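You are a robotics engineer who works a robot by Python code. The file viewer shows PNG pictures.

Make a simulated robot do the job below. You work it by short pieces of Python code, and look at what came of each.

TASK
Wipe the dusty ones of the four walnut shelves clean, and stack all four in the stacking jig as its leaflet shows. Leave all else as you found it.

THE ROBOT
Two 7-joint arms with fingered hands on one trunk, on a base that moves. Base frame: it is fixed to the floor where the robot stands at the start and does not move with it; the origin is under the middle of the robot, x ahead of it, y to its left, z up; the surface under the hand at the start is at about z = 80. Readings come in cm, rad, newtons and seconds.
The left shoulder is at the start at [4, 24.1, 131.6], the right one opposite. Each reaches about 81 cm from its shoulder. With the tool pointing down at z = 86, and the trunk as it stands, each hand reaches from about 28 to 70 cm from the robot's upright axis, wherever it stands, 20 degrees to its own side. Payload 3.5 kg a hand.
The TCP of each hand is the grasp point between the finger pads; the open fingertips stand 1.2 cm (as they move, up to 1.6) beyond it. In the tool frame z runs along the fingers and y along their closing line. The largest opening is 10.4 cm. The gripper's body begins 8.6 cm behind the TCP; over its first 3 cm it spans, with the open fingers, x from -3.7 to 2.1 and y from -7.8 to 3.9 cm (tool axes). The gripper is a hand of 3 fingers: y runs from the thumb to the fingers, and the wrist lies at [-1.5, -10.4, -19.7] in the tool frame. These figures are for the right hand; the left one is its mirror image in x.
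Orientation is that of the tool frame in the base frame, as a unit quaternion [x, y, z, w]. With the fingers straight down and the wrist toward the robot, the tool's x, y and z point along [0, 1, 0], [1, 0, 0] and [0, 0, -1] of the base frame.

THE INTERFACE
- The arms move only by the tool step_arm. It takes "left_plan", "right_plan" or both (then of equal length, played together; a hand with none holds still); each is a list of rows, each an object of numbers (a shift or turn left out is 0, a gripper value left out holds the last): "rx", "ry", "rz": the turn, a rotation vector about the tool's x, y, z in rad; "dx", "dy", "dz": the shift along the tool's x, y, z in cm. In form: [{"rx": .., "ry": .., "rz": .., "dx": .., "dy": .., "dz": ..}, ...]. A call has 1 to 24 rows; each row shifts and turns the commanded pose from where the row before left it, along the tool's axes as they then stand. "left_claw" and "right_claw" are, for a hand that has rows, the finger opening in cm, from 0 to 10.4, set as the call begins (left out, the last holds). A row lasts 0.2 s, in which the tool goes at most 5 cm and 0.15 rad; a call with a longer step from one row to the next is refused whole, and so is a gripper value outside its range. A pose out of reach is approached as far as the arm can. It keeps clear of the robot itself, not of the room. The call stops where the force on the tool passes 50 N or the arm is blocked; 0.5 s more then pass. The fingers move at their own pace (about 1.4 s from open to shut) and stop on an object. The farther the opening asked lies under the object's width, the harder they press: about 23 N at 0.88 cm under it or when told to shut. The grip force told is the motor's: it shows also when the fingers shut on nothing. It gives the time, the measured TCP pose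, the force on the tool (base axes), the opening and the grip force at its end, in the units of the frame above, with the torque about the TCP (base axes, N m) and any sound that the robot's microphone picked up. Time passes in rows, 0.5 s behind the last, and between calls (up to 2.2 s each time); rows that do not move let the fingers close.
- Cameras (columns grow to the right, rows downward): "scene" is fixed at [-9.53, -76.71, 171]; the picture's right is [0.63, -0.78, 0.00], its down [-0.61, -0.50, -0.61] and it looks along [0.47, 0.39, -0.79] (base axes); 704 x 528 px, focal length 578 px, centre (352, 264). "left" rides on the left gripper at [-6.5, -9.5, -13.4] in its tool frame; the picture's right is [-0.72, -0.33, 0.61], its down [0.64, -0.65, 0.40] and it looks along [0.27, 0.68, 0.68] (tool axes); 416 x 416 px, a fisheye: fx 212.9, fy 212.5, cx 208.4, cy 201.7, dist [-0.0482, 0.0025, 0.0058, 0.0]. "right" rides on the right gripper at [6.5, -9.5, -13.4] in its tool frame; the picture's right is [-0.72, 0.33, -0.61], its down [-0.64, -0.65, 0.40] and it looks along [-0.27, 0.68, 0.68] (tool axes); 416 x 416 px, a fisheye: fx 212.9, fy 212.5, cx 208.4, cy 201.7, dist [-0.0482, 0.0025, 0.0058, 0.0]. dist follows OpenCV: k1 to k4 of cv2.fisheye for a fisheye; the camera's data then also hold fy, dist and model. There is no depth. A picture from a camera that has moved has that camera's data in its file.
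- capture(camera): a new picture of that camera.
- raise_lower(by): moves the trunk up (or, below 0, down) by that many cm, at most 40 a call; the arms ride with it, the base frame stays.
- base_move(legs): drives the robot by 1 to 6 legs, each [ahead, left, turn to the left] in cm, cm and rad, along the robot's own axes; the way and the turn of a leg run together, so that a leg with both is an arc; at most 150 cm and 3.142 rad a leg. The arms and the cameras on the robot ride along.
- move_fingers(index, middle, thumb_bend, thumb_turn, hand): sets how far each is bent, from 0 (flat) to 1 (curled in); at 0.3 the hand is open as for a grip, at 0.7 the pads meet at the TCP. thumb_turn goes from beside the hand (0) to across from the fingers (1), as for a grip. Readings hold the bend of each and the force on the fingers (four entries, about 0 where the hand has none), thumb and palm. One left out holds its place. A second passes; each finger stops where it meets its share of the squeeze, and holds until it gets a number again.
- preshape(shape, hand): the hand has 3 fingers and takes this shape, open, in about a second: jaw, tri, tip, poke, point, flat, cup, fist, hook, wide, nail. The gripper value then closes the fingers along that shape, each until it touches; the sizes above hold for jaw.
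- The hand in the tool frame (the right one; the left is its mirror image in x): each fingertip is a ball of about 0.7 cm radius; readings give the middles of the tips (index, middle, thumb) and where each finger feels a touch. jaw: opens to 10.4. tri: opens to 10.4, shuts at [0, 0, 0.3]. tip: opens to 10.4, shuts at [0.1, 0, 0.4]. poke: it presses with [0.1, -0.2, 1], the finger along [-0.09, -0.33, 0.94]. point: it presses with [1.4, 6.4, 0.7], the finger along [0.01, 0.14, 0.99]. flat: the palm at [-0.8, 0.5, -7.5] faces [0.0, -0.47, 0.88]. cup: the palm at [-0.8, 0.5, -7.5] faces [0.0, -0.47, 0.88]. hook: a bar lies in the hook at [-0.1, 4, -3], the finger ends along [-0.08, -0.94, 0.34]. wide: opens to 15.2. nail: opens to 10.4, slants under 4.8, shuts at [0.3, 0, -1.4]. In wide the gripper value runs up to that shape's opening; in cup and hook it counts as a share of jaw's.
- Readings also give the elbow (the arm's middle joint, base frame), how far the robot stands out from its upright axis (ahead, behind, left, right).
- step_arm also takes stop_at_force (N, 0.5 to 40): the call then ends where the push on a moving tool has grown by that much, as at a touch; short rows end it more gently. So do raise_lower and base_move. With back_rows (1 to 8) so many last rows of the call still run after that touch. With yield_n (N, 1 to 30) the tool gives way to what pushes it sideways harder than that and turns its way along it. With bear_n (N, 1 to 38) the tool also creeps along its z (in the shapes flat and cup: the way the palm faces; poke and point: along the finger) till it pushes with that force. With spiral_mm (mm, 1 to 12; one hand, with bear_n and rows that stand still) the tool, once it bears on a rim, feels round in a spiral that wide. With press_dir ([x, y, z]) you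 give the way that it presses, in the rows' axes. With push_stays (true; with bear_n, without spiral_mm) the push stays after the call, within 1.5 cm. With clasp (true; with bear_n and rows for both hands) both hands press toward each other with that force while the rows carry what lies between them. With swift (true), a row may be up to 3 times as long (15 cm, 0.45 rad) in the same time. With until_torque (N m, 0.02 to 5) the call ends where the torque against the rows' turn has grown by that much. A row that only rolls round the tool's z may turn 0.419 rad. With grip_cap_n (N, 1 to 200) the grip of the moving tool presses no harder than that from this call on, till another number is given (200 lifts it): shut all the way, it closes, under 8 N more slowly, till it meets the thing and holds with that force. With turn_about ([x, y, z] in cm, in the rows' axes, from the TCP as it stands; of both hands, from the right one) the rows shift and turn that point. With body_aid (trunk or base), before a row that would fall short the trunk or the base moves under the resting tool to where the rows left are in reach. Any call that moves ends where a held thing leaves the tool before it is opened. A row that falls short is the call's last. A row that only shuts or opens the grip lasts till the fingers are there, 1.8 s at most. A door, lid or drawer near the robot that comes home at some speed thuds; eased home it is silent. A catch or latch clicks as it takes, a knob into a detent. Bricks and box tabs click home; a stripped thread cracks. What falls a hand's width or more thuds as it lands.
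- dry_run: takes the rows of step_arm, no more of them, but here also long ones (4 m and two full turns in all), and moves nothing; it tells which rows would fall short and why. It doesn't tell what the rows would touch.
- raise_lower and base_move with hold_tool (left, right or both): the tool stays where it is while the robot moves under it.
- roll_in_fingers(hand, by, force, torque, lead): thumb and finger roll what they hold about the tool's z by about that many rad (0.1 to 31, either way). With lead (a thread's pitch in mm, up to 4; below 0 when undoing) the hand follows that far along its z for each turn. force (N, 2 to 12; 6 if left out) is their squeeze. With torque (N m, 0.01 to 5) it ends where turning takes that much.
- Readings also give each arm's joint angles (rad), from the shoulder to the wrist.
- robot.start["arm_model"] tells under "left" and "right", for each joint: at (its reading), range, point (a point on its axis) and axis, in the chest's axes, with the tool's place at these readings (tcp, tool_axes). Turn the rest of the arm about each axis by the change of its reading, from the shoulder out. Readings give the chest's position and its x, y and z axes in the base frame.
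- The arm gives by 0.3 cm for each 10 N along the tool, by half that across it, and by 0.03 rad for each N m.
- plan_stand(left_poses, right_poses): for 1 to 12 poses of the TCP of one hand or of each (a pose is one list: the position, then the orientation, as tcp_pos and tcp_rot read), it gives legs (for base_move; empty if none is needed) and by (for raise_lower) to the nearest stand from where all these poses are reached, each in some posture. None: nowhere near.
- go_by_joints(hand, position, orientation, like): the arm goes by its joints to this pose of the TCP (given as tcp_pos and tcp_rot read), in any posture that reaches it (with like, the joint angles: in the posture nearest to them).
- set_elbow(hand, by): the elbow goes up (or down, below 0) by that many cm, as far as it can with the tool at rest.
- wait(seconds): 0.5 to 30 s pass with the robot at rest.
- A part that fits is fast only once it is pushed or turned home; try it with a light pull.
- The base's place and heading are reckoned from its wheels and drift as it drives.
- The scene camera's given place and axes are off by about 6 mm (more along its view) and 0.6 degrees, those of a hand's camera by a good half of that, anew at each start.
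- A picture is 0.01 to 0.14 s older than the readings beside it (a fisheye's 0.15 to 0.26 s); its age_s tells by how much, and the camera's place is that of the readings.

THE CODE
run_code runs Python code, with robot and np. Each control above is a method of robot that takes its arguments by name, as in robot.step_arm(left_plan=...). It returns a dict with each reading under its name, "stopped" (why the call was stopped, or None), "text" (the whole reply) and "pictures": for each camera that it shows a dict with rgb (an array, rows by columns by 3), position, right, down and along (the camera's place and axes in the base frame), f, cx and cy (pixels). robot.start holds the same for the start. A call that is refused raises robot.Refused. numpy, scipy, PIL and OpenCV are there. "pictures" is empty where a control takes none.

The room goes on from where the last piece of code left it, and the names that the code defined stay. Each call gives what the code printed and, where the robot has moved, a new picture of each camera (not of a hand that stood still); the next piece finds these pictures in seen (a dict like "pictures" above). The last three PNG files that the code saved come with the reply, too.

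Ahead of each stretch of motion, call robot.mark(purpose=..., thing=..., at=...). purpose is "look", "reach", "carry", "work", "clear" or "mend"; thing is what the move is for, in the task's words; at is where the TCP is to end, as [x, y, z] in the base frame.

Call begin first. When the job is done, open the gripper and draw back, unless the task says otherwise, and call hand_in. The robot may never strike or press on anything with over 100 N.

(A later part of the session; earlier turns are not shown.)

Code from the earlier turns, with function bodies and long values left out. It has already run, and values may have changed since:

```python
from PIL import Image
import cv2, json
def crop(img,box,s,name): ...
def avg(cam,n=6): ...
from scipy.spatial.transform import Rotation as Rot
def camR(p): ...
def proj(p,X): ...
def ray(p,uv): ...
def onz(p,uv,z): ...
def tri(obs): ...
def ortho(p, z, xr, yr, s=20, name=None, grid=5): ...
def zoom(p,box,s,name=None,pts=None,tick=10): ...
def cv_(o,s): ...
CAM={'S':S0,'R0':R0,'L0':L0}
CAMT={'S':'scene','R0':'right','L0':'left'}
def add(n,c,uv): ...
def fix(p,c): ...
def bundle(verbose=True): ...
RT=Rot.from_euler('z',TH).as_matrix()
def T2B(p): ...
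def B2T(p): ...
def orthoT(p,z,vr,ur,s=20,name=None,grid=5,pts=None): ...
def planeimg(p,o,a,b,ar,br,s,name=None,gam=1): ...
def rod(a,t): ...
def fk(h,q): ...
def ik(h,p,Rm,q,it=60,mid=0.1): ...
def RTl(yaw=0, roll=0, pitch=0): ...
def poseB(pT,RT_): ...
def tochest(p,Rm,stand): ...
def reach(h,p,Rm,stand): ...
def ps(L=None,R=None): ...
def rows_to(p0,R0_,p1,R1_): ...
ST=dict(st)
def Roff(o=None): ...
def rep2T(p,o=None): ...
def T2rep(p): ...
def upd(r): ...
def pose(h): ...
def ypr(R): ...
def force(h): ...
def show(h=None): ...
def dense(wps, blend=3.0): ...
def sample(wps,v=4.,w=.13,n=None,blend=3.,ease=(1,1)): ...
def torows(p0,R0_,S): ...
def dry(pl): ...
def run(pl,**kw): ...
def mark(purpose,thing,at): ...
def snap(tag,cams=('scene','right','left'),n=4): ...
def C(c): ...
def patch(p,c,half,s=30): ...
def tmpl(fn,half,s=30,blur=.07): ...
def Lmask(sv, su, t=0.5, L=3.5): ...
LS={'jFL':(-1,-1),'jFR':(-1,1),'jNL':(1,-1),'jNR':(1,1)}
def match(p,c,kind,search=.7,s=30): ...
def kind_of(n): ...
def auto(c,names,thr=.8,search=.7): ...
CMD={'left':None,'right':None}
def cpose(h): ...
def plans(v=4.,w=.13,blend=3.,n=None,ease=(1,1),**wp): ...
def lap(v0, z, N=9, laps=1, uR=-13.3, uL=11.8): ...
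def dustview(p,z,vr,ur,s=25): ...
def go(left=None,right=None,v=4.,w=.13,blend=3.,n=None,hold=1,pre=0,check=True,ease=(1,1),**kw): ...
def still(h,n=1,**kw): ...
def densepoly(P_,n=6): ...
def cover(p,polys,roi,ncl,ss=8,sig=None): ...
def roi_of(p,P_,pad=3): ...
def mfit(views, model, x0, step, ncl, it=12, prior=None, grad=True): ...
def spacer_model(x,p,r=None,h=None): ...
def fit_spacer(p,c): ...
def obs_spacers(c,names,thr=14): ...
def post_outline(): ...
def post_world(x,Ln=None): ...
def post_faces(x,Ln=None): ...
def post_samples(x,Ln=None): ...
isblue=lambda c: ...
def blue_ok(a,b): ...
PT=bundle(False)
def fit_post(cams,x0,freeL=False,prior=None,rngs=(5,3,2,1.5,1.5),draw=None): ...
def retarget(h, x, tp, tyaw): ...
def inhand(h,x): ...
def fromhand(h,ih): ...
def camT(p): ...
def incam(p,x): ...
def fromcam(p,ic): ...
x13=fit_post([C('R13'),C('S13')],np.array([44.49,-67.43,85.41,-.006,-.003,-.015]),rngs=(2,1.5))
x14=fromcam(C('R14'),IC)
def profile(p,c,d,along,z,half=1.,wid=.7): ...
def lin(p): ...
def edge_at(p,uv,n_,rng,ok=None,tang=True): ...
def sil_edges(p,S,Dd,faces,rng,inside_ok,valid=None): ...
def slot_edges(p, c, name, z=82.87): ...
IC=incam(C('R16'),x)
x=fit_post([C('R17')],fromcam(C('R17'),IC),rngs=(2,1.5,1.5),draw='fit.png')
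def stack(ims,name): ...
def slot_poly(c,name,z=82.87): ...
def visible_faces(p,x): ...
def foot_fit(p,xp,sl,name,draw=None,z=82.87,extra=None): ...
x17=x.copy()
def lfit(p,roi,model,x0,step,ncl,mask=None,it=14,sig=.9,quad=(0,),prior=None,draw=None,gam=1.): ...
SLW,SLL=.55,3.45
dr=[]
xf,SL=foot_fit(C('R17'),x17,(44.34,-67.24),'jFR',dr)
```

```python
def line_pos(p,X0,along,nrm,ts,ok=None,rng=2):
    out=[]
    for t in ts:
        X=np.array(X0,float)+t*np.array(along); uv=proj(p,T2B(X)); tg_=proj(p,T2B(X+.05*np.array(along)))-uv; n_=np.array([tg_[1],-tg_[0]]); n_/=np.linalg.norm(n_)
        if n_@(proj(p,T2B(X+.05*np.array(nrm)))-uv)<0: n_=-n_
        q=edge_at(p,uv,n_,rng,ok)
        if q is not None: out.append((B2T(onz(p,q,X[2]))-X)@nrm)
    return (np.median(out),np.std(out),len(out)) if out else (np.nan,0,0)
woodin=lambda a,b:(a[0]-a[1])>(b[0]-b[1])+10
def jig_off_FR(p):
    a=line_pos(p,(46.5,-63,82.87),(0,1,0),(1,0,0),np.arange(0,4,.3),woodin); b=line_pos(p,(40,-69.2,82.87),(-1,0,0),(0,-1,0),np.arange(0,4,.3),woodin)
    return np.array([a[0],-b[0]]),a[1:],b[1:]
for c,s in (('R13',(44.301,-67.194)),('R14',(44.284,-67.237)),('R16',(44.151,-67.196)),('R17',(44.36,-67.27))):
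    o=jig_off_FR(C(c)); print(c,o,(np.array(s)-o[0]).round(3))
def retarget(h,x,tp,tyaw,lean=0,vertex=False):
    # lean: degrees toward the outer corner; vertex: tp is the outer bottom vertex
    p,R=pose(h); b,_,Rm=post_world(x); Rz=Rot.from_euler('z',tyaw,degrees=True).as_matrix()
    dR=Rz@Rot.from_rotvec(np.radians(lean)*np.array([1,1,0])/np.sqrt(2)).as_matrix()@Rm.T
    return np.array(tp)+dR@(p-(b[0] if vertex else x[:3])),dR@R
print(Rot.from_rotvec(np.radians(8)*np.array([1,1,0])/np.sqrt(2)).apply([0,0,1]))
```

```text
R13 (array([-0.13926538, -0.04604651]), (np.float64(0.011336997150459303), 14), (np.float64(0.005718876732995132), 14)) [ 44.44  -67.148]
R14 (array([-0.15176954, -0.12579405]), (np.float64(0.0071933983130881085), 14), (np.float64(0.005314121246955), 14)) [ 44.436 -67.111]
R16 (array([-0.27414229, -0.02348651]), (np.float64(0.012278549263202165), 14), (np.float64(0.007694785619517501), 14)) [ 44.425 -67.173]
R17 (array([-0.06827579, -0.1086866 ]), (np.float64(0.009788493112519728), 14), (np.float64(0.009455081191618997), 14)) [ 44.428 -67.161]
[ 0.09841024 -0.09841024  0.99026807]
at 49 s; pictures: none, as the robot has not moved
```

```python
def slotFR(p): return np.r_[np.array([44.43,-67.155])+jig_off_FR(p)[0],82.87]
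SL=slotFR(C('R17')); DI=.2
vt=SL+[SLW/2-DI,-SLW/2+DI,.7]
IC=incam(C('R17'),xf)
tg=retarget('right',xf,vt,0,9,True); print(tg[0],ypr(tg[1]))
mark('work','corner post',tg[0]-[0,0,2.5])
go(right=[tg],v=1,w=.05,hold=3); show('right'); print(ST['right_fingertips'])
snap(18,('right','scene'),8)
x0=fromcam(C('R18'),IC); print('pred',x0[:3].round(2),np.degrees(x0[3:]).round(2))
x=fit_post([C('R18')],x0,prior=lambda y:[(y[2]-x0[2])/.03],rngs=(2,1.5,1.5))
SL=slotFR(C('R18')); print(SL); dr=[]
xf,_=foot_fit(C('R18'),x,SL,'jFR',dr); stack(dr,'fit.png'); print(post_world(xf)[0].round(2))
```

```text
[ 46.4111888  -67.10597569 100.76771072] [ 7.04107756  9.91261443 -1.73196363]
right [ 46.2  -66.96 100.92] ypr [ 6.9  8.9 -1.2] F [-0.6 -0.7 -0.3] Tq [-0.01, 0.0, -0.01] open 0.17 grip 10.2 ff [5.3, 2.9, 0.0, 0.1, 8.1, 0.0]
    q [0.578, 1.25, 0.297, 0.215, 1.34, -1.34, -1.19] elbow [ 23.8 -48.5 125.6]
    stopped: None t 51.4 ['right_touch: [[0.59, 0.04, 0.4], [-1.0, -0.16, 0.4], [-0.04, -0.53, 0.2]]']
[[0.58, 0.59, 0.46], [-0.99, 0.41, 0.45], [0.13, -0.96, 0.26]]
pred [ 44.19 -67.1   83.47] [ 5.53  5.79 -0.25]
post [ 44.55 -67.24  83.47] tilt v,u,yaw [5.09 5.08 0.5 ] L 18.1 bias [-0.15] n [59] med 0.42 sd [0.05 0.03 0.03] [0.12 0.2  0.61]
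[ 44.23673052 -67.18796143  82.87      ]
foot [ 44.615 -67.226] z 83.47 yaw 1.99 slot [ 44.276 -67.201] foot-slot [ 0.339 -0.026] rms 4.118
[[ 44.83 -67.43  83.43]
 [ 44.73 -64.11  83.74]
 [ 44.31 -64.13  83.77]
 [ 44.4  -67.03  83.51]
 [ 41.5  -67.14  83.75]
 [ 41.51 -67.56  83.72]]
at 51 s; pictures: scene, right, fit.png
```

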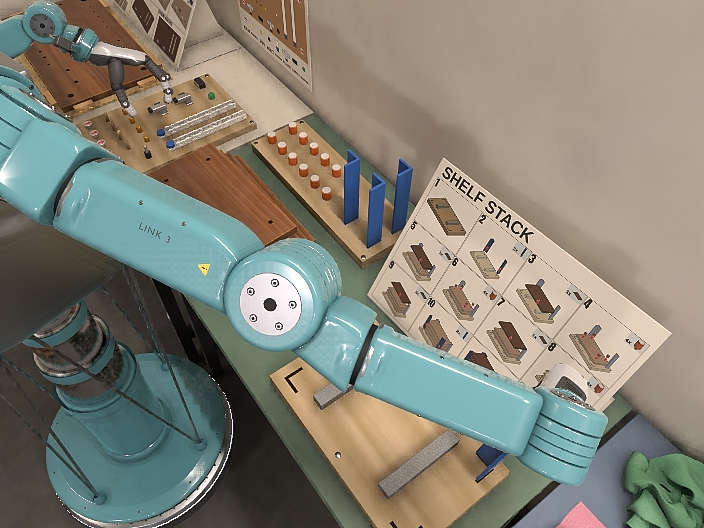

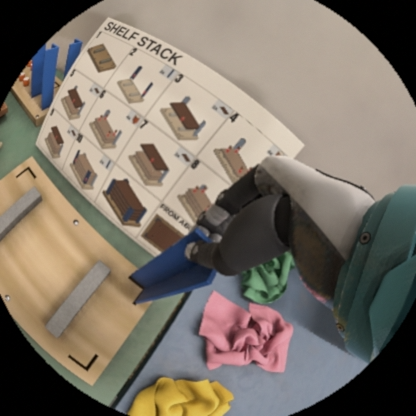

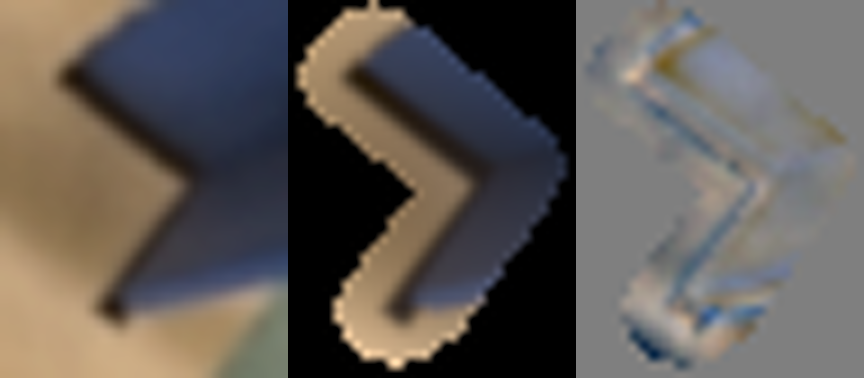

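```python
IC=incam(C('R18'),xf)
d=T2B((0,-7,0))
upd(robot.base_move(legs=[[float(d[0]),float(d[1]),0.]],hold_tool='right')); CMD['right']=CMD['left']=None
show(); print(ST['robot x, y, heading'],ST['right_fingertips'])
snap(19,('right','scene','left'),8)
x0=fromcam(C('R19'),IC); print('pred',x0[:3].round(2),np.degrees(x0[3:]).round(2))
x=fit_post([C('R19')],x0,prior=lambda y:[(y[2]-x0[2])/.03],rngs=(2,1.5,1.5))
SL=slotFR(C('R19')); print(SL); dr=[]
xf,_=foot_fit(C('R19'),x,SL,'jFR',dr); stack(dr,'fit.png'); print(post_world(xf)[0].round(2))
```

```text
left [34.99 17.09 96.94] ypr [  0.3 -35.2   0. ] F [ 0.2 -0.5 -0.1] Tq [0.01, 0.02, -0.01] open 6.0 grip 0.0 ff [0.1, 0.0, 0.0, 0.0, 0.0, 0.1]
    q [0.108, 0.625, -0.29, 2.032, 0.988, -1.038, 0.412] elbow [ -2.3  34.8 107.5]
right [ 46.19 -66.87 100.92] ypr [ 6.9  8.8 -1.2] F [ 0.6 -0.2 -0.4] Tq [0.01, 0.0, -0.01] open 0.17 grip 10.2 ff [5.2, 3.0, 0.0, 0.0, 8.2, 0.1]
    q [-0.232, 1.019, 0.836, 1.107, 1.377, -1.319, -0.668] elbow [ 14.6 -55.5 118.2]
    stopped: None t 57.4 ['right_touch: [[0.63, 0.12, 0.43], [-0.97, -0.09, 0.41], [0.05, -0.43, 0.26]]']
[-1.87, -6.8, 0.003] [[0.55, 0.5, 0.36], [-0.99, 0.41, 0.45], [0.02, -1.04, 0.15]]
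pred [ 44.65 -67.07  83.58] [5.02 5.07 1.91]
post [ 44.02 -67.08  83.6 ] tilt v,u,yaw [5.29 7.15 1.18] L 18.1 bias [-0.12] n [67] med 0.43 sd [0.03 0.02 0.03] [0.08 0.1  0.71]
[ 44.28152945 -67.07660834  82.87      ]
foot [ 44.081 -67.079] z 83.6 yaw 4.05 slot [ 44.318 -67.041] foot-slot [-0.237 -0.038] rms 4.039
[[ 44.3  -67.27  83.55]
 [ 44.09 -63.97  83.89]
 [ 43.67 -64.    83.94]
 [ 43.86 -66.89  83.64]
 [ 40.98 -67.11  83.98]
 [ 41.01 -67.53  83.94]]
at 57 s; pictures: scene, left, fit.png
```

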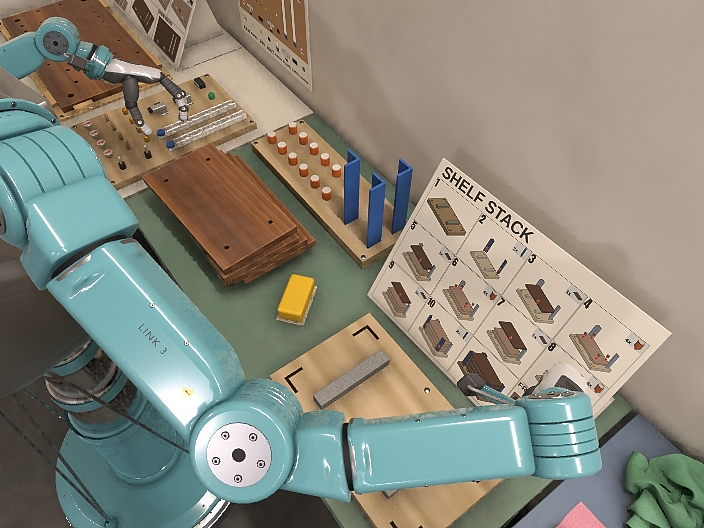

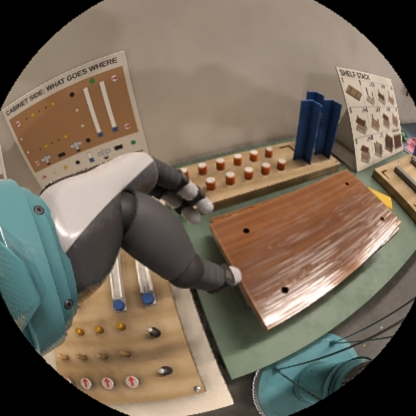

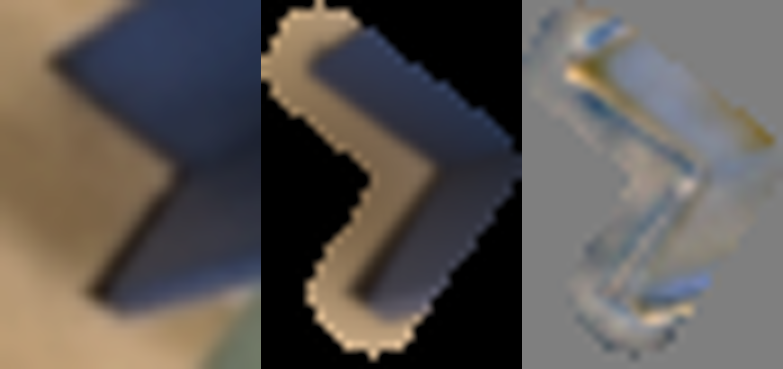

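```python
def look_post(tag,slotf,name,zs=.05):
    global IC
    snap(tag,('right',),6); p=C('R%s'%tag); x0=fromcam(p,IC)
    x=fit_post([p],x0,prior=lambda y:[(y[2]-x0[2])/zs],rngs=(3,2,1.5,1.5),draw='fit.png'); SL=slotf(p); IC=incam(p,x)
    b=post_world(x)[0]; sv,su=LS[name]
    print('slot',SL.round(2),'foot-slot',(x[:3]-SL).round(2),'vertex inside by',((b[0]-SL)[:2]*[sv,su]+SLW/2).round(2),'z of vertex, ends',(b[[0,1,5],2]-SL[2]).round(2))
    return x,SL
IC=incam(C('R19'),x)
p,R=pose('right')
go(right=[(p+[.05,.13,-.3],R,.1),(p+[.05,.13,-1.6],R)],v=.2,hold=0,stop_at_force=1.5); show('right'); print(pose('right')[0]-p)
x,SL=look_post(20,slotFR,'jFR')
```

```text
STOPPED stopped in row 8 (right hand): the force on the tool changed by as much as was asked; the commanded pose now lies on the row's line, as far along as the tool got
right [ 46.21 -66.78  99.79] ypr [ 6.9  8.9 -1.2] F [ 0.1 -0.3  0.4] Tq [0.0, -0.05, -0.05] open 0.04 grip 10.5 ff [5.1, 3.6, 0.1, 0.0, 8.6, 0.0]
    q [-0.216, 1.007, 0.813, 1.093, 1.374, -1.3, -0.684] elbow [ 14.5 -55.5 117.4]
    stopped: stopped in row 8 (right hand): the force on the tool changed by as much as was asked; the commanded pose now lies on the row's line, as far along as the tool got t 59.6 ['right_touch: [[0.69, 0.09, 0.34], [-0.97, -0.15, 0.4], [0.04, -0.52, 0.37]]']
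[ 0.02821991  0.0900202  -1.13      ]
post [ 45.19 -67.03  82.5 ] tilt v,u,yaw [ 5.12  3.25 -0.24] L 18.1 bias [-0.36] n [66] med 0.34 sd [0.04 0.03 0.05] [0.09 0.13 0.46]
slot [ 44.28 -67.17  82.87] foot-slot [ 0.91  0.15 -0.37] vertex inside by [-0.84  0.21] z of vertex, ends [-0.4  -0.1  -0.21]
at 60 s; pictures: scene, right, fit.png
```

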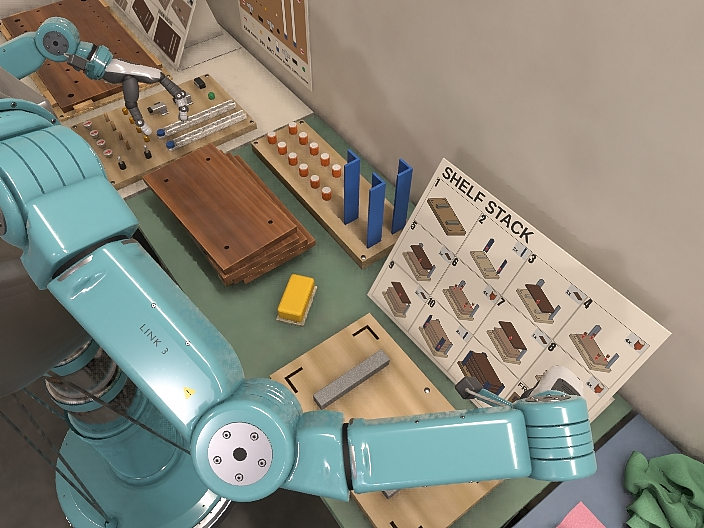

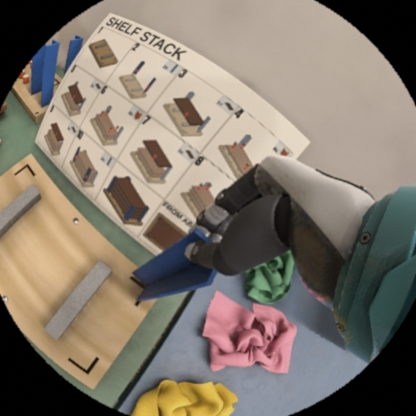

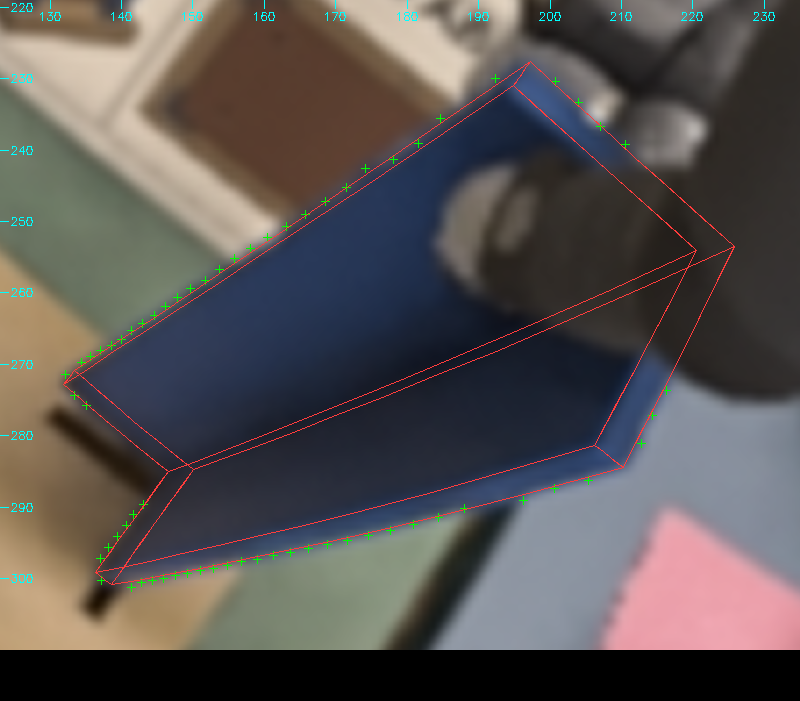

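```python
mark('mend','corner post',(46,-66.8,100.6))
p,R=pose('right')
go(right=[(p+[-.4,0,.9],R)],v=.5,hold=6,grip_cap_n=200,right_claw=0); show('right'); print(ST['right_fingertips'])
x,SL=look_post(21,slotFR,'jFR',.1)
```

```text
right [ 45.95 -66.77 100.6 ] ypr [ 6.9  8.8 -1.2] F [ 0.   1.  -0.1] Tq [-0.02, 0.02, -0.02] open 0.05 grip 23.1 ff [12.0, 9.8, 0.1, 0.1, 21.6, 0.0]
    q [-0.244, 1.005, 0.85, 1.124, 1.372, -1.321, -0.667] elbow [ 14.3 -55.8 117.8]
    stopped: None t 61.7 ['right_touch: [[0.85, -0.05, 0.29], [-0.79, -0.02, 0.34], [0.19, -0.5, 0.3]]']
[[0.88, 0.45, 0.3], [-0.81, 0.4, 0.42], [0.27, -0.95, 0.23]]
post [ 43.93 -66.33  83.95] tilt v,u,yaw [6.82 5.7  3.59] L 18.1 bias [0.36] n [69] med 0.5 sd [0.08 0.04 0.13] [0.08 0.12 0.63]
slot [ 44.29 -67.29  82.87] foot-slot [-0.36  0.96  1.08] vertex inside by [0.41 1.04] z of vertex, ends [1.04 1.45 1.34]
at 62 s; pictures: scene, right, fit.png
```

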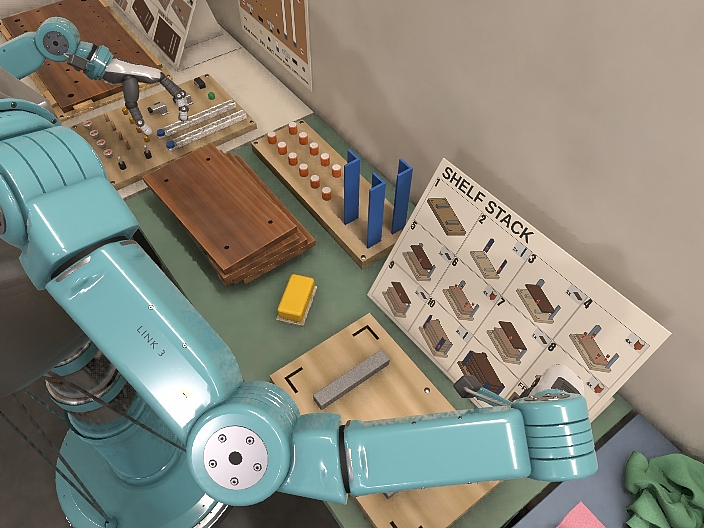

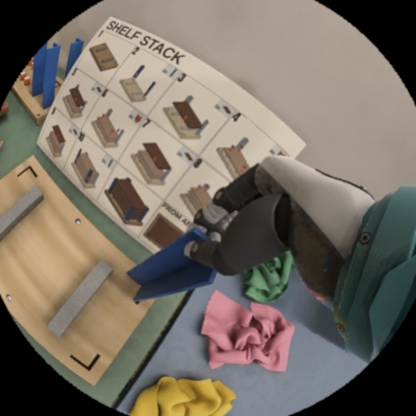

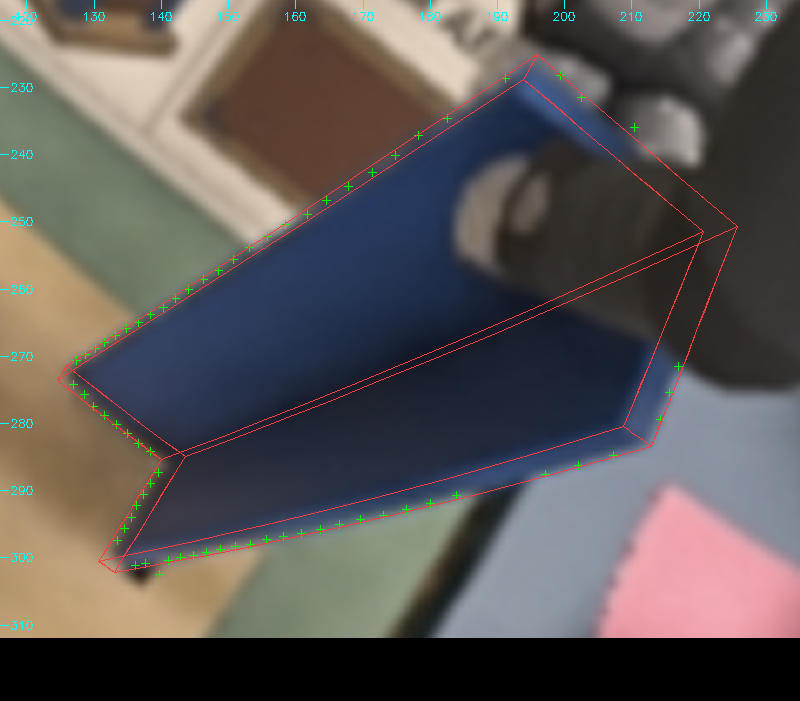

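```python
PLEN=17.65
for c,xi in (('R20',np.array([45.1,-67,82.9,.09,.057,0])),('R21',np.array([43.93,-66.33,83.9,.12,.1,.05]))):
    x=fit_post([C(c)],xi,prior=lambda y:[(y[2]-xi[2])/.15],rngs=(3,2,1.5,1.5))
IC=incam(C('R21'),x); b=post_world(x)[0]; di=(b[0]-SL)[:2]*[-1,1]+SLW/2; print(di,b[0,2]-SL[2])
p,R=pose('right'); d=np.r_[(np.array([.3,.3])-di)*[-1,1],0]; print(d)
mark('work','corner post',p+d-[0,0,2.5])
go(right=[(p+d+[0,0,-.4],R,.1),(p+d+[0,0,-1.5],R)],v=.17,hold=0,stop_at_force=1.2); show('right'); print(pose('right')[0]-p,ST['right_fingertips'])
x,SL=look_post(22,slotFR,'jFR',.1)
```

```text
post [ 44.99 -66.95  83.03] tilt v,u,yaw [ 5.52  3.83 -0.66] L 17.65 bias [-0.1] n [64] med 0.3 sd [0.09 0.04 0.14] [0.08 0.13 0.47]
post [ 43.67 -66.24  84.62] tilt v,u,yaw [7.17 6.31 3.42] L 17.65 bias [0.82] n [66] med 0.39 sd [0.09 0.04 0.16] [0.07 0.11 0.56]
[0.67061095 1.13810514] 1.7054994963360315
[ 0.37061095 -0.83810514  0.        ]
STOPPED stopped in row 13 (right hand): the force on the tool changed by as much as was asked; the commanded pose now lies on the row's line, as far along as the tool got
right [ 46.08 -67.58  99.65] ypr [ 6.9  8.9 -1.2] F [-0.8  0.8 -0.7] Tq [-0.01, -0.01, 0.0] open 0.0 grip 22.9 ff [16.5, 4.6, 0.0, 0.0, 21.1, 0.1]
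    q [-0.192, 1.025, 0.801, 1.031, 1.382, -1.302, -0.724] elbow [ 15.2 -55.6 118. ]
    stopped: stopped in row 13 (right hand): the force on the tool changed by as much as was asked; the commanded pose now lies on the row's line, as far along as the tool got t 64.7 ['right_touch: [[0.78, 0.26, 0.38], [-1.02, -0.34, 0.17], [0.47, -0.4, 0.32]]']
[ 0.13643654 -0.80148928 -0.95      ] [[0.66, 0.67, 0.39], [-1.16, 0.27, 0.25], [0.47, -0.8, 0.17]]
post [ 42.74 -68.16  83.54] tilt v,u,yaw [  3.19   8.86 -22.06] L 17.65 bias [-0.32] n [69] med 0.35 sd [0.04 0.02 0.09] [0.09 0.17 0.53]
slot [ 44.41 -67.19  82.87] foot-slot [-1.67 -0.98  0.67] vertex inside by [ 1.83 -0.98] z of vertex, ends [0.63 0.61 1.18]
at 65 s; pictures: scene, right, fit.png
```

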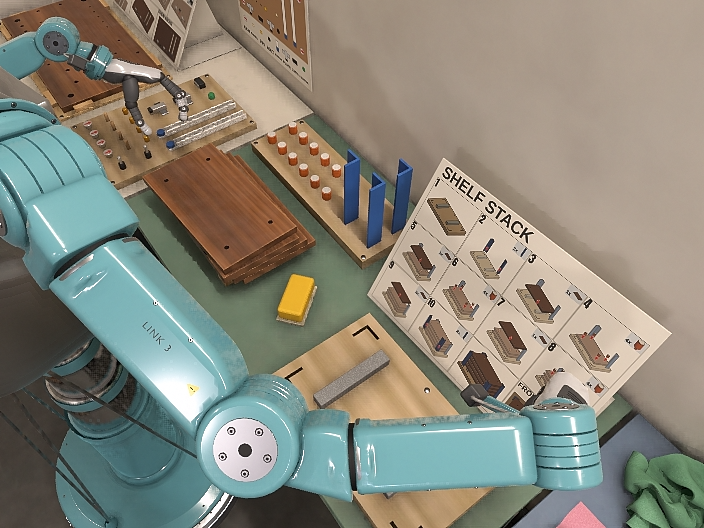

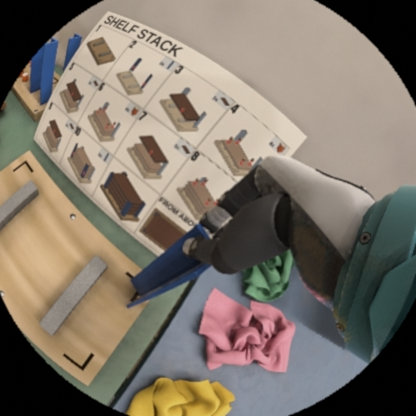

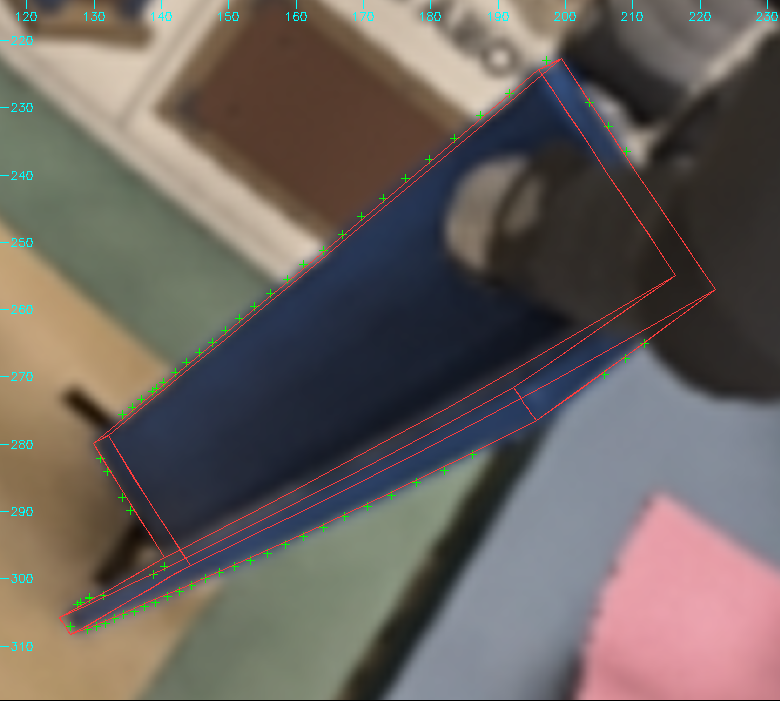

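```python
CAM_T=np.array([6.5,-9.5,-13.36]); CAM_R=Rot.from_rotvec(np.radians([-38.86,47.91,134.4])).as_matrix()
def hand_from_pic(c):
    q=CAM[c]; Rc=camR(q).T; U,_,Vt=np.linalg.svd(Rc); Rc=U@Vt
    ct,cr=(CAM_T,CAM_R) if CAMT[c]=='right' else (CAM_TL,CAM_RL)
    R=Rc@cr.T; o=q.get('off',np.zeros(3)); return rep2T(q['position']-R@ct,o),RT.T@Roff(o)@R
def post_state(c,x):
    p,R=hand_from_pic(c); Rm=post_world(x)[2]; t=np.array(CAM[c]['state']['right_touch'])@R.T+p
    print('   touches in post frame (v,u,below top):',((t-x[:3])@Rm-[0,0,PLEN]).round(2).tolist(),' foot in hand',(R.T@(x[:3]-p)).round(2),'yaw in hand',round(np.degrees(np.arctan2((R.T@Rm)[1,1],(R.T@Rm)[0,1])),1))
post_state('R22',x); post_state('R13',x13)
mark('mend','corner post',(46,-67.3,100.6))
p,R=pose('right')
go(right=[(p+[0,.3,.8],R)],v=.5,hold=5,grip_cap_n=9,right_claw=0); show('right'); print(ST['right_fingertips'])
IC=incam(C('R20'),fit_post([C('R20')],np.array([44.99,-66.95,83.03,.096,.067,-.01]),rngs=(2,1.5)))
x,SL=look_post(23,slotFR,'jFR',.3); post_state('R23',x)
for k in range(3):
    upd(robot.wait(seconds=1.)); x,SL=look_post('23_%d'%k,slotFR,'jFR',.02); post_state('R23_%d'%k,x); print(ST['right_finger forces'],ST['right_bend'])
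```

```text
touches in post frame (v,u,below top): [[0.3, 2.64, -1.58], [0.66, 0.76, -1.6], [-0.12, 2.04, -1.63]]  foot in hand [-2.65 -3.32 15.89] yaw in hand 29.2
   touches in post frame (v,u,below top): [[0.03, 2.7, -0.85], [0.05, 0.74, -0.94], [-0.44, 1.94, -0.82]]  foot in hand [-2.73 -1.78 16.91] yaw in hand 6.6
right [ 46.17 -67.35 100.63] ypr [ 6.9  8.9 -1.2] F [ 1.  -0.2 -1.4] Tq [-0.01, 0.01, 0.0] open 0.0 grip 9.1 ff [5.2, 3.9, 0.0, 0.0, 9.1, 0.0]
    q [-0.213, 1.023, 0.822, 1.07, 1.379, -1.316, -0.696] elbow [ 14.9 -55.7 118. ]
    stopped: None t 66.8 ['right_touch: [[0.64, 0.02, 0.48], [-0.98, -0.1, 0.44], [0.13, -0.51, 0.32]]']
[[0.56, 0.56, 0.35], [-1.04, 0.4, 0.37], [0.12, -1.01, 0.27]]
post [ 44.91 -66.92  83.15] tilt v,u,yaw [ 5.52  3.84 -0.74] L 17.65 bias [0.05] n [63] med 0.28 sd [0.1  0.05 0.16] [0.09 0.14 0.48]
post [ 44.33 -66.57  83.98] tilt v,u,yaw [ 8.46  5.31 -1.74] L 17.65 bias [0.45] n [60] med 0.3 sd [0.09 0.04 0.14] [0.09 0.14 0.56]
slot [ 44.36 -67.27  82.87] foot-slot [-0.03  0.7   1.11] vertex inside by [0.1  0.76] z of vertex, ends [1.06 1.54 1.38]
   touches in post frame (v,u,below top): [[0.34, 2.33, -1.77], [0.47, 0.71, -1.72], [-0.11, 1.74, -1.63]]  foot in hand [-1.54 -1.53 16.31] yaw in hand 8.8
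post [ 44.47 -66.48  83.98] tilt v,u,yaw [8.88 5.17 1.34] L 17.65 bias [0.53] n [61] med 0.2 sd [0.03 0.03 0.02] [0.08 0.13 0.53]
slot [ 44.36 -67.27  82.87] foot-slot [0.11 0.79 1.11] vertex inside by [-0.05  0.86] z of vertex, ends [1.06 1.58 1.35]
   touches in post frame (v,u,below top): [[0.51, 2.35, -1.75], [0.41, 0.5, -1.69], [-0.05, 1.6, -1.57]]  foot in hand [-1.46 -1.38 16.32] yaw in hand 5.7
[5.0, 4.2, 0.0, 0.1, 9.1, 0.0] [0.7, 0.71, 0.68, 1.0]
post [ 44.47 -66.47  83.98] tilt v,u,yaw [8.89 5.16 1.3 ] L 17.65 bias [0.53] n [62] med 0.19 sd [0.03 0.03 0.02] [0.08 0.13 0.57]
slot [ 44.36 -67.27  82.87] foot-slot [0.11 0.8  1.11] vertex inside by [-0.05  0.87] z of vertex, ends [1.06 1.58 1.35]
   touches in post frame (v,u,below top): [[0.4, 2.34, -1.7], [0.53, 0.54, -1.7], [-0.11, 1.58, -1.62]]  foot in hand [-1.45 -1.39 16.32] yaw in hand 5.8
[5.0, 4.3, 0.0, 0.1, 9.1, 0.0] [0.7, 0.7, 0.68, 1.0]
post [ 44.51 -66.45  83.98] tilt v,u,yaw [9.05 5.21 2.89] L 17.65 bias [0.54] n [60] med 0.25 sd [0.03 0.03 0.02] [0.08 0.13 0.56]
slot [ 44.36 -67.27  82.87] foot-slot [0.15 0.82 1.11] vertex inside by [-0.1  0.9] z of vertex, ends [1.06 1.6  1.34]
   touches in post frame (v,u,below top): [[0.4, 2.33, -1.69], [0.48, 0.63, -1.63], [-0.09, 1.62, -1.64]]  foot in hand [-1.43 -1.34 16.32] yaw in hand 4.2
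[4.9, 4.2, 0.0, 0.0, 9.2, 0.0] [0.7, 0.7, 0.68, 1.0]
at 70 s; pictures: scene, right, fit.png
```

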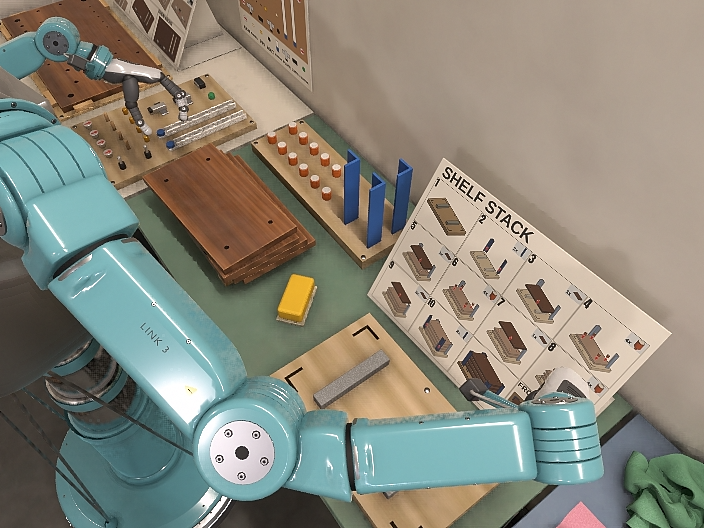

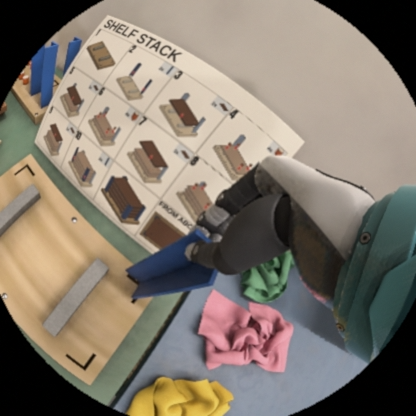

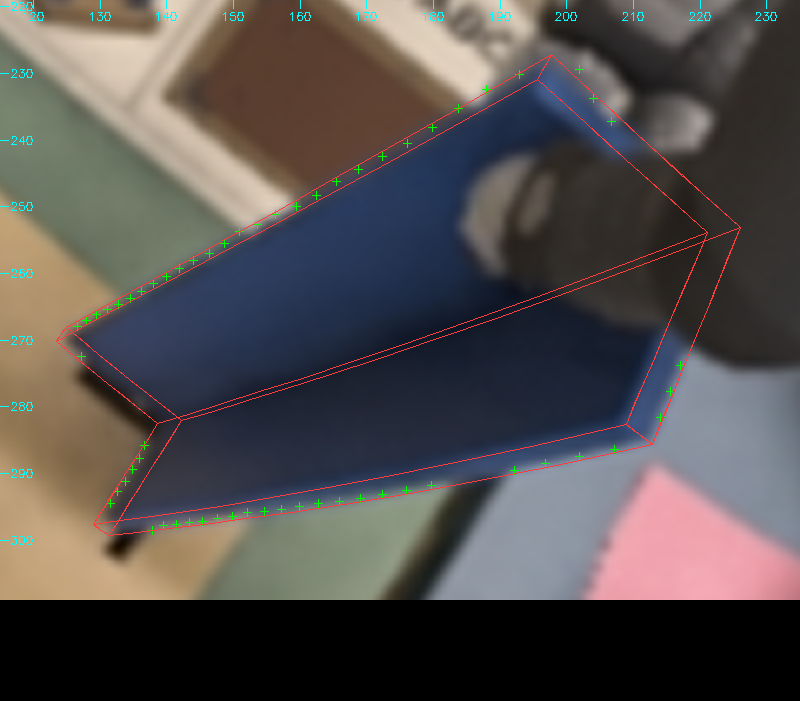

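```python
def touch_prior(c,sd=.06):
    p,R=hand_from_pic(c); t=np.array(CAM[c]['state']['right_touch'])@R.T+p; m=(t[:-1].mean(0)+t[-1])/2
    return lambda y:[((m-y[:3])@post_world(y)[2])[0]/sd]
def look_post(tag,slotf,name,zs=.3,new=True):
    global IC
    if new: snap(tag,('right',),6)
    c='R%s'%tag; p=C(c); x0=fromcam(p,IC); tp=touch_prior(c,.04)
    x=fit_post([p],x0,prior=lambda y:[(y[2]-x0[2])/zs]+tp(y),rngs=(3,2,1.5,1.5),draw='fit.png'); SL=slotf(p); IC=incam(p,x)
    b=post_world(x)[0]; sv,su=LS[name]
    look_post.di=(b[0]-SL)[:2]*[sv,su]+SLW/2; look_post.gap=b[0,2]-SL[2]
    print('slot',SL.round(2),'vertex inside by',look_post.di.round(2),'z of vertex, ends',(b[[0,1,5],2]-SL[2]).round(2)); post_state(c,x)
    return x,SL
for k in range(3): x,SL=look_post('23_%d'%k,slotFR,'jFR',1,False)
```

```text
post [ 44.61 -66.54  83.74] tilt v,u,yaw [8.86 5.17 1.51] L 17.65 bias [0.19] n [61] med 0.33 sd [0.07 0.03 0.12] [0.08 0.12 0.53]
slot [ 44.36 -67.27  82.87] vertex inside by [-0.19  0.8 ] z of vertex, ends [0.82 1.34 1.1 ]
   touches in post frame (v,u,below top): [[0.36, 2.45, -1.53], [0.25, 0.59, -1.47], [-0.2, 1.69, -1.35]]  foot in hand [-1.57 -1.25 16.55] yaw in hand 5.6
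post [ 44.59 -66.53  83.77] tilt v,u,yaw [8.89 5.17 1.44] L 17.65 bias [0.22] n [61] med 0.32 sd [0.06 0.03 0.09] [0.07 0.11 0.52]
slot [ 44.36 -67.27  82.87] vertex inside by [-0.17  0.81] z of vertex, ends [0.85 1.37 1.13]
   touches in post frame (v,u,below top): [[0.26, 2.43, -1.51], [0.39, 0.63, -1.51], [-0.25, 1.67, -1.43]]  foot in hand [-1.56 -1.27 16.52] yaw in hand 5.6
post [ 44.64 -66.49  83.75] tilt v,u,yaw [9.08 5.23 3.29] L 17.65 bias [0.25] n [59] med 0.31 sd [0.06 0.03 0.09] [0.08 0.13 0.69]
slot [ 44.36 -67.27  82.87] vertex inside by [-0.22  0.86] z of vertex, ends [0.83 1.37 1.1 ]
   touches in post frame (v,u,below top): [[0.27, 2.42, -1.48], [0.34, 0.72, -1.42], [-0.23, 1.72, -1.43]]  foot in hand [-1.52 -1.22 16.54] yaw in hand 3.8
at 70 s; pictures: fit.png
```

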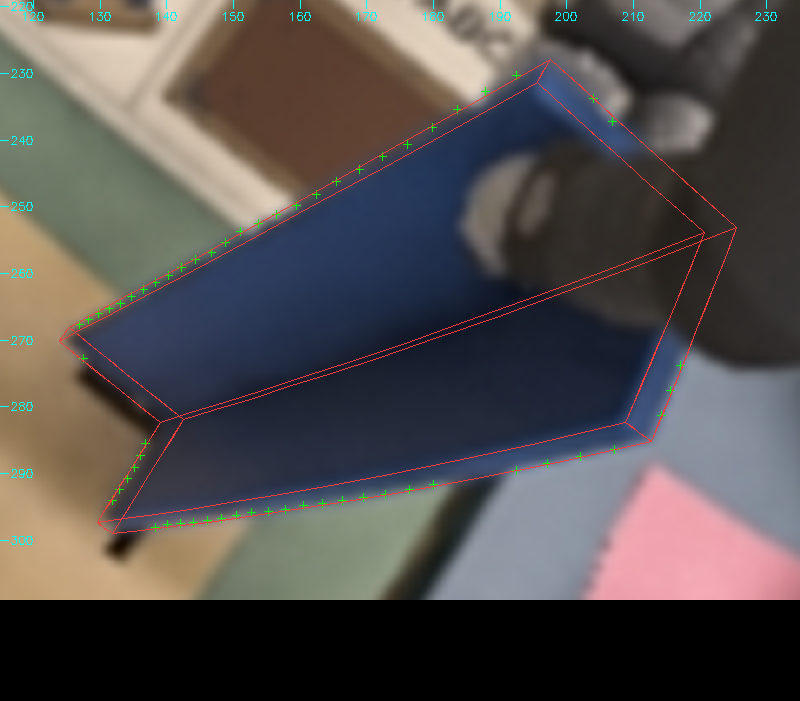

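```python
def nudge(d,n=3,hold=2,h='right',**kw):
    p,R=pose(h); CMD[h]=None
    return go(**{h:[(p+np.array(d,float),R)]},n=n,hold=hold,check=False,**kw)
mark('work','corner post',pose('right')[0]+[-.4,-.6,-2.5])
nudge([-.42,-.62,-.53],n=4); show('right')
x,SL=look_post(24,slotFR,'jFR',.05)
```

```text
right [ 45.79 -67.95 100.  ] ypr [ 6.9  8.9 -1.2] F [ 0.5  0.3 -0.4] Tq [0.02, -0.03, -0.03] open 0.0 grip 8.9 ff [4.9, 4.3, 0.0, 0.0, 9.1, 0.0]
    q [-0.211, 1.023, 0.829, 1.037, 1.384, -1.316, -0.73] elbow [ 14.9 -55.7 118. ]
    stopped: None t 71.1 ['right_touch: [[0.53, 0.06, 0.39], [-1.09, -0.05, 0.47], [0.01, -0.56, 0.34]]']
post [ 44.09 -67.01  83.41] tilt v,u,yaw [9.26 5.55 3.09] L 17.65 bias [0.25] n [69] med 0.27 sd [0.03 0.02 0.04] [0.07 0.09 0.68]
slot [ 44.34 -67.26  82.87] vertex inside by [0.32 0.33] z of vertex, ends [0.49 1.04 0.78]
   touches in post frame (v,u,below top): [[0.3, 2.32, -1.48], [0.31, 0.7, -1.54], [-0.28, 1.76, -1.46]]  foot in hand [-1.49 -1.29 16.54] yaw in hand 4.1
at 71 s; pictures: scene, right, fit.png
```

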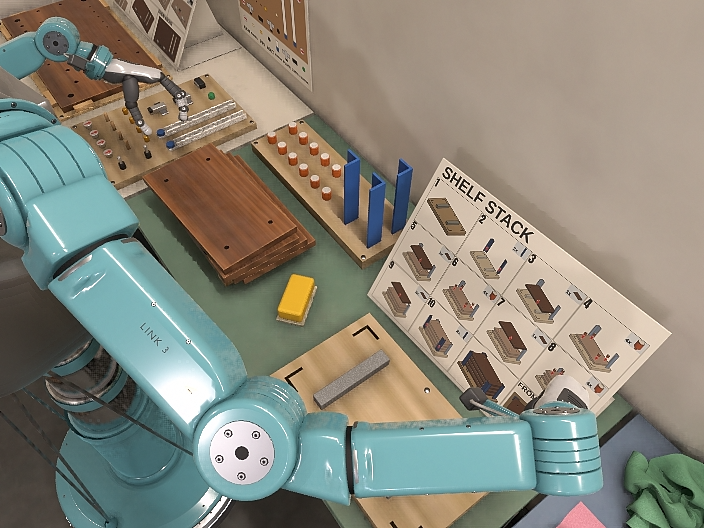

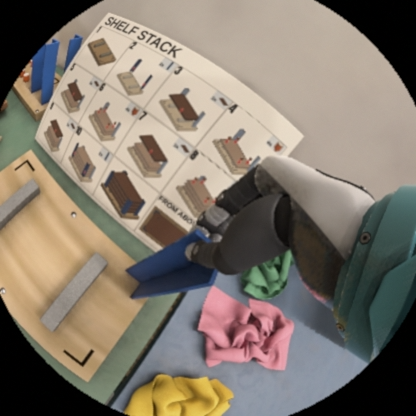

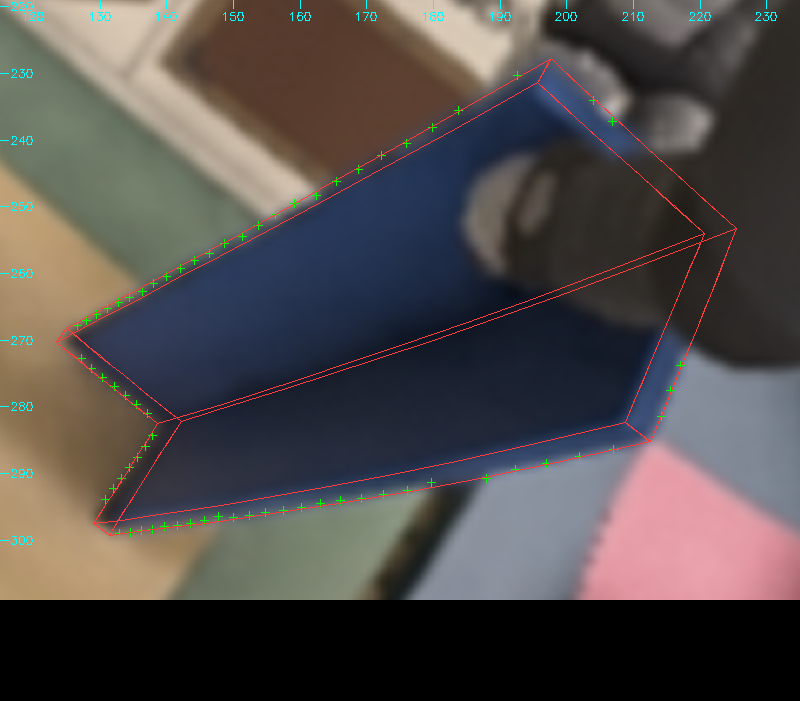

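```python
def mforce(h='right'):
    k=h+'_mean force'; return (np.array(ST[k])@Roff().T@RT).round(2) if k in ST and k in ST['text'] else None
nudge([.17,-.17,-.55],n=4,hold=4); show('right'); print(mforce())
x,SL=look_post(25,slotFR,'jFR',.05)
```

```text
right [ 45.75 -68.12  99.52] ypr [ 6.8  8.8 -1.2] F [0.8 0.4 0.8] Tq [0.03, 0.01, -0.03] open 0.0 grip 9.2 ff [5.6, 3.7, 0.0, 0.0, 9.2, 0.0]
    q [-0.194, 1.025, 0.81, 1.014, 1.384, -1.306, -0.745] elbow [ 15.  -55.6 118.2]
    stopped: None t 72.8 ['right_touch: [[0.56, 0.05, 0.37], [-1.12, -0.1, 0.42], [-0.05, -0.44, 0.28]]']
[ 0.26 -0.04  0.11]
post [ 44.14 -67.18  82.9 ] tilt v,u,yaw [9.31 5.6  1.92] L 17.65 bias [0.13] n [74] med 0.48 sd [0.03 0.02 0.04] [0.08 0.09 0.66]
slot [ 44.31 -67.3   82.87] vertex inside by [0.23 0.19] z of vertex, ends [-0.03  0.52  0.28]
   touches in post frame (v,u,below top): [[0.24, 2.38, -1.46], [0.24, 0.69, -1.49], [-0.2, 1.73, -1.39]]  foot in hand [-1.48 -1.32 16.55] yaw in hand 5.2
at 73 s; pictures: scene, right, fit.png
```

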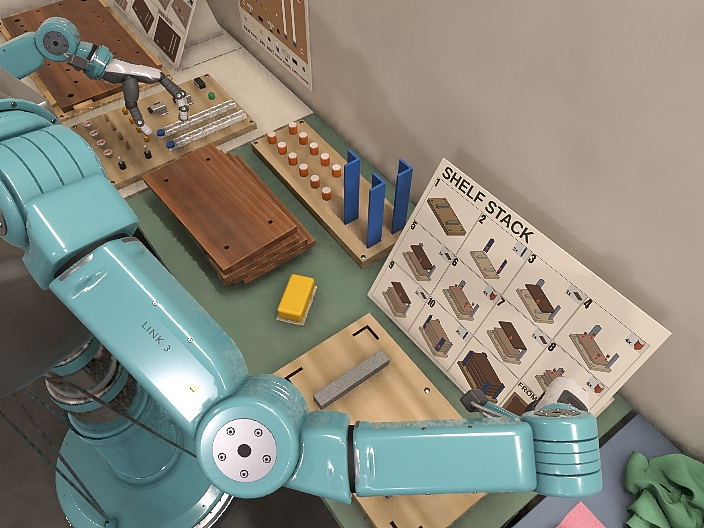

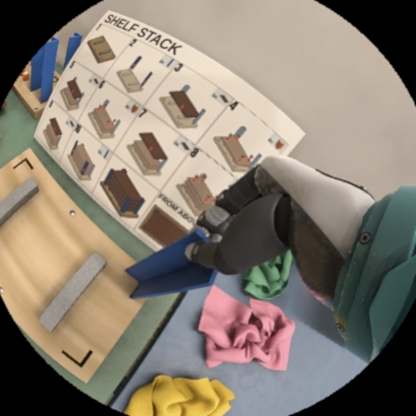

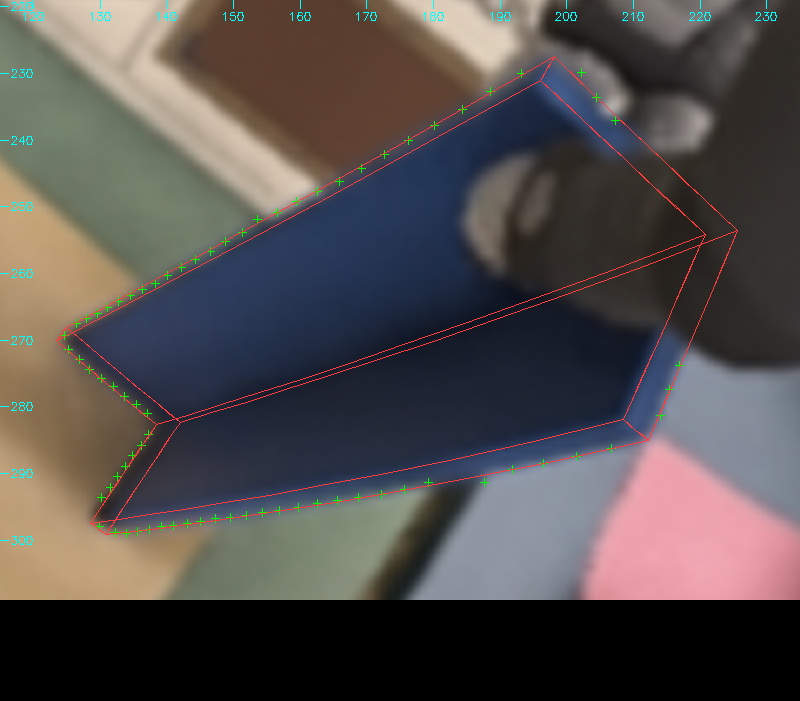

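```python
nudge([.35,-.32,-.2],n=4,hold=4); show('right'); print(mforce())
x,SL=look_post(26,slotFR,'jFR',.05)
```

```text
right [ 46.38 -68.4   99.44] ypr [ 6.8  8.9 -1.3] F [ 1.  -0.6  1. ] Tq [-0.01, -0.03, -0.01] open 0.0 grip 8.6 ff [5.8, 3.6, 0.0, 0.0, 9.3, 0.0]
    q [-0.157, 1.042, 0.777, 0.965, 1.389, -1.299, -0.768] elbow [ 16.  -55.6 118.3]
    stopped: None t 74.5 ['right_touch: [[0.6, 0.11, 0.4], [-1.16, -0.14, 0.39], [-0.03, -0.48, 0.27]]']
[ 0.52 -0.11  1.97]
post [ 44.04 -67.17  82.86] tilt v,u,yaw [10.58  7.    0.62] L 17.65 bias [0.02] n [72] med 0.52 sd [0.04 0.02 0.06] [0.08 0.09 0.84]
slot [ 44.23 -67.28  82.87] vertex inside by [0.25 0.18] z of vertex, ends [-0.07  0.54  0.32]
   touches in post frame (v,u,below top): [[0.26, 2.46, -1.48], [0.21, 0.68, -1.42], [-0.27, 1.77, -1.37]]  foot in hand [-1.1  -1.69 16.56] yaw in hand 6.7
at 75 s; pictures: scene, right, fit.png
```

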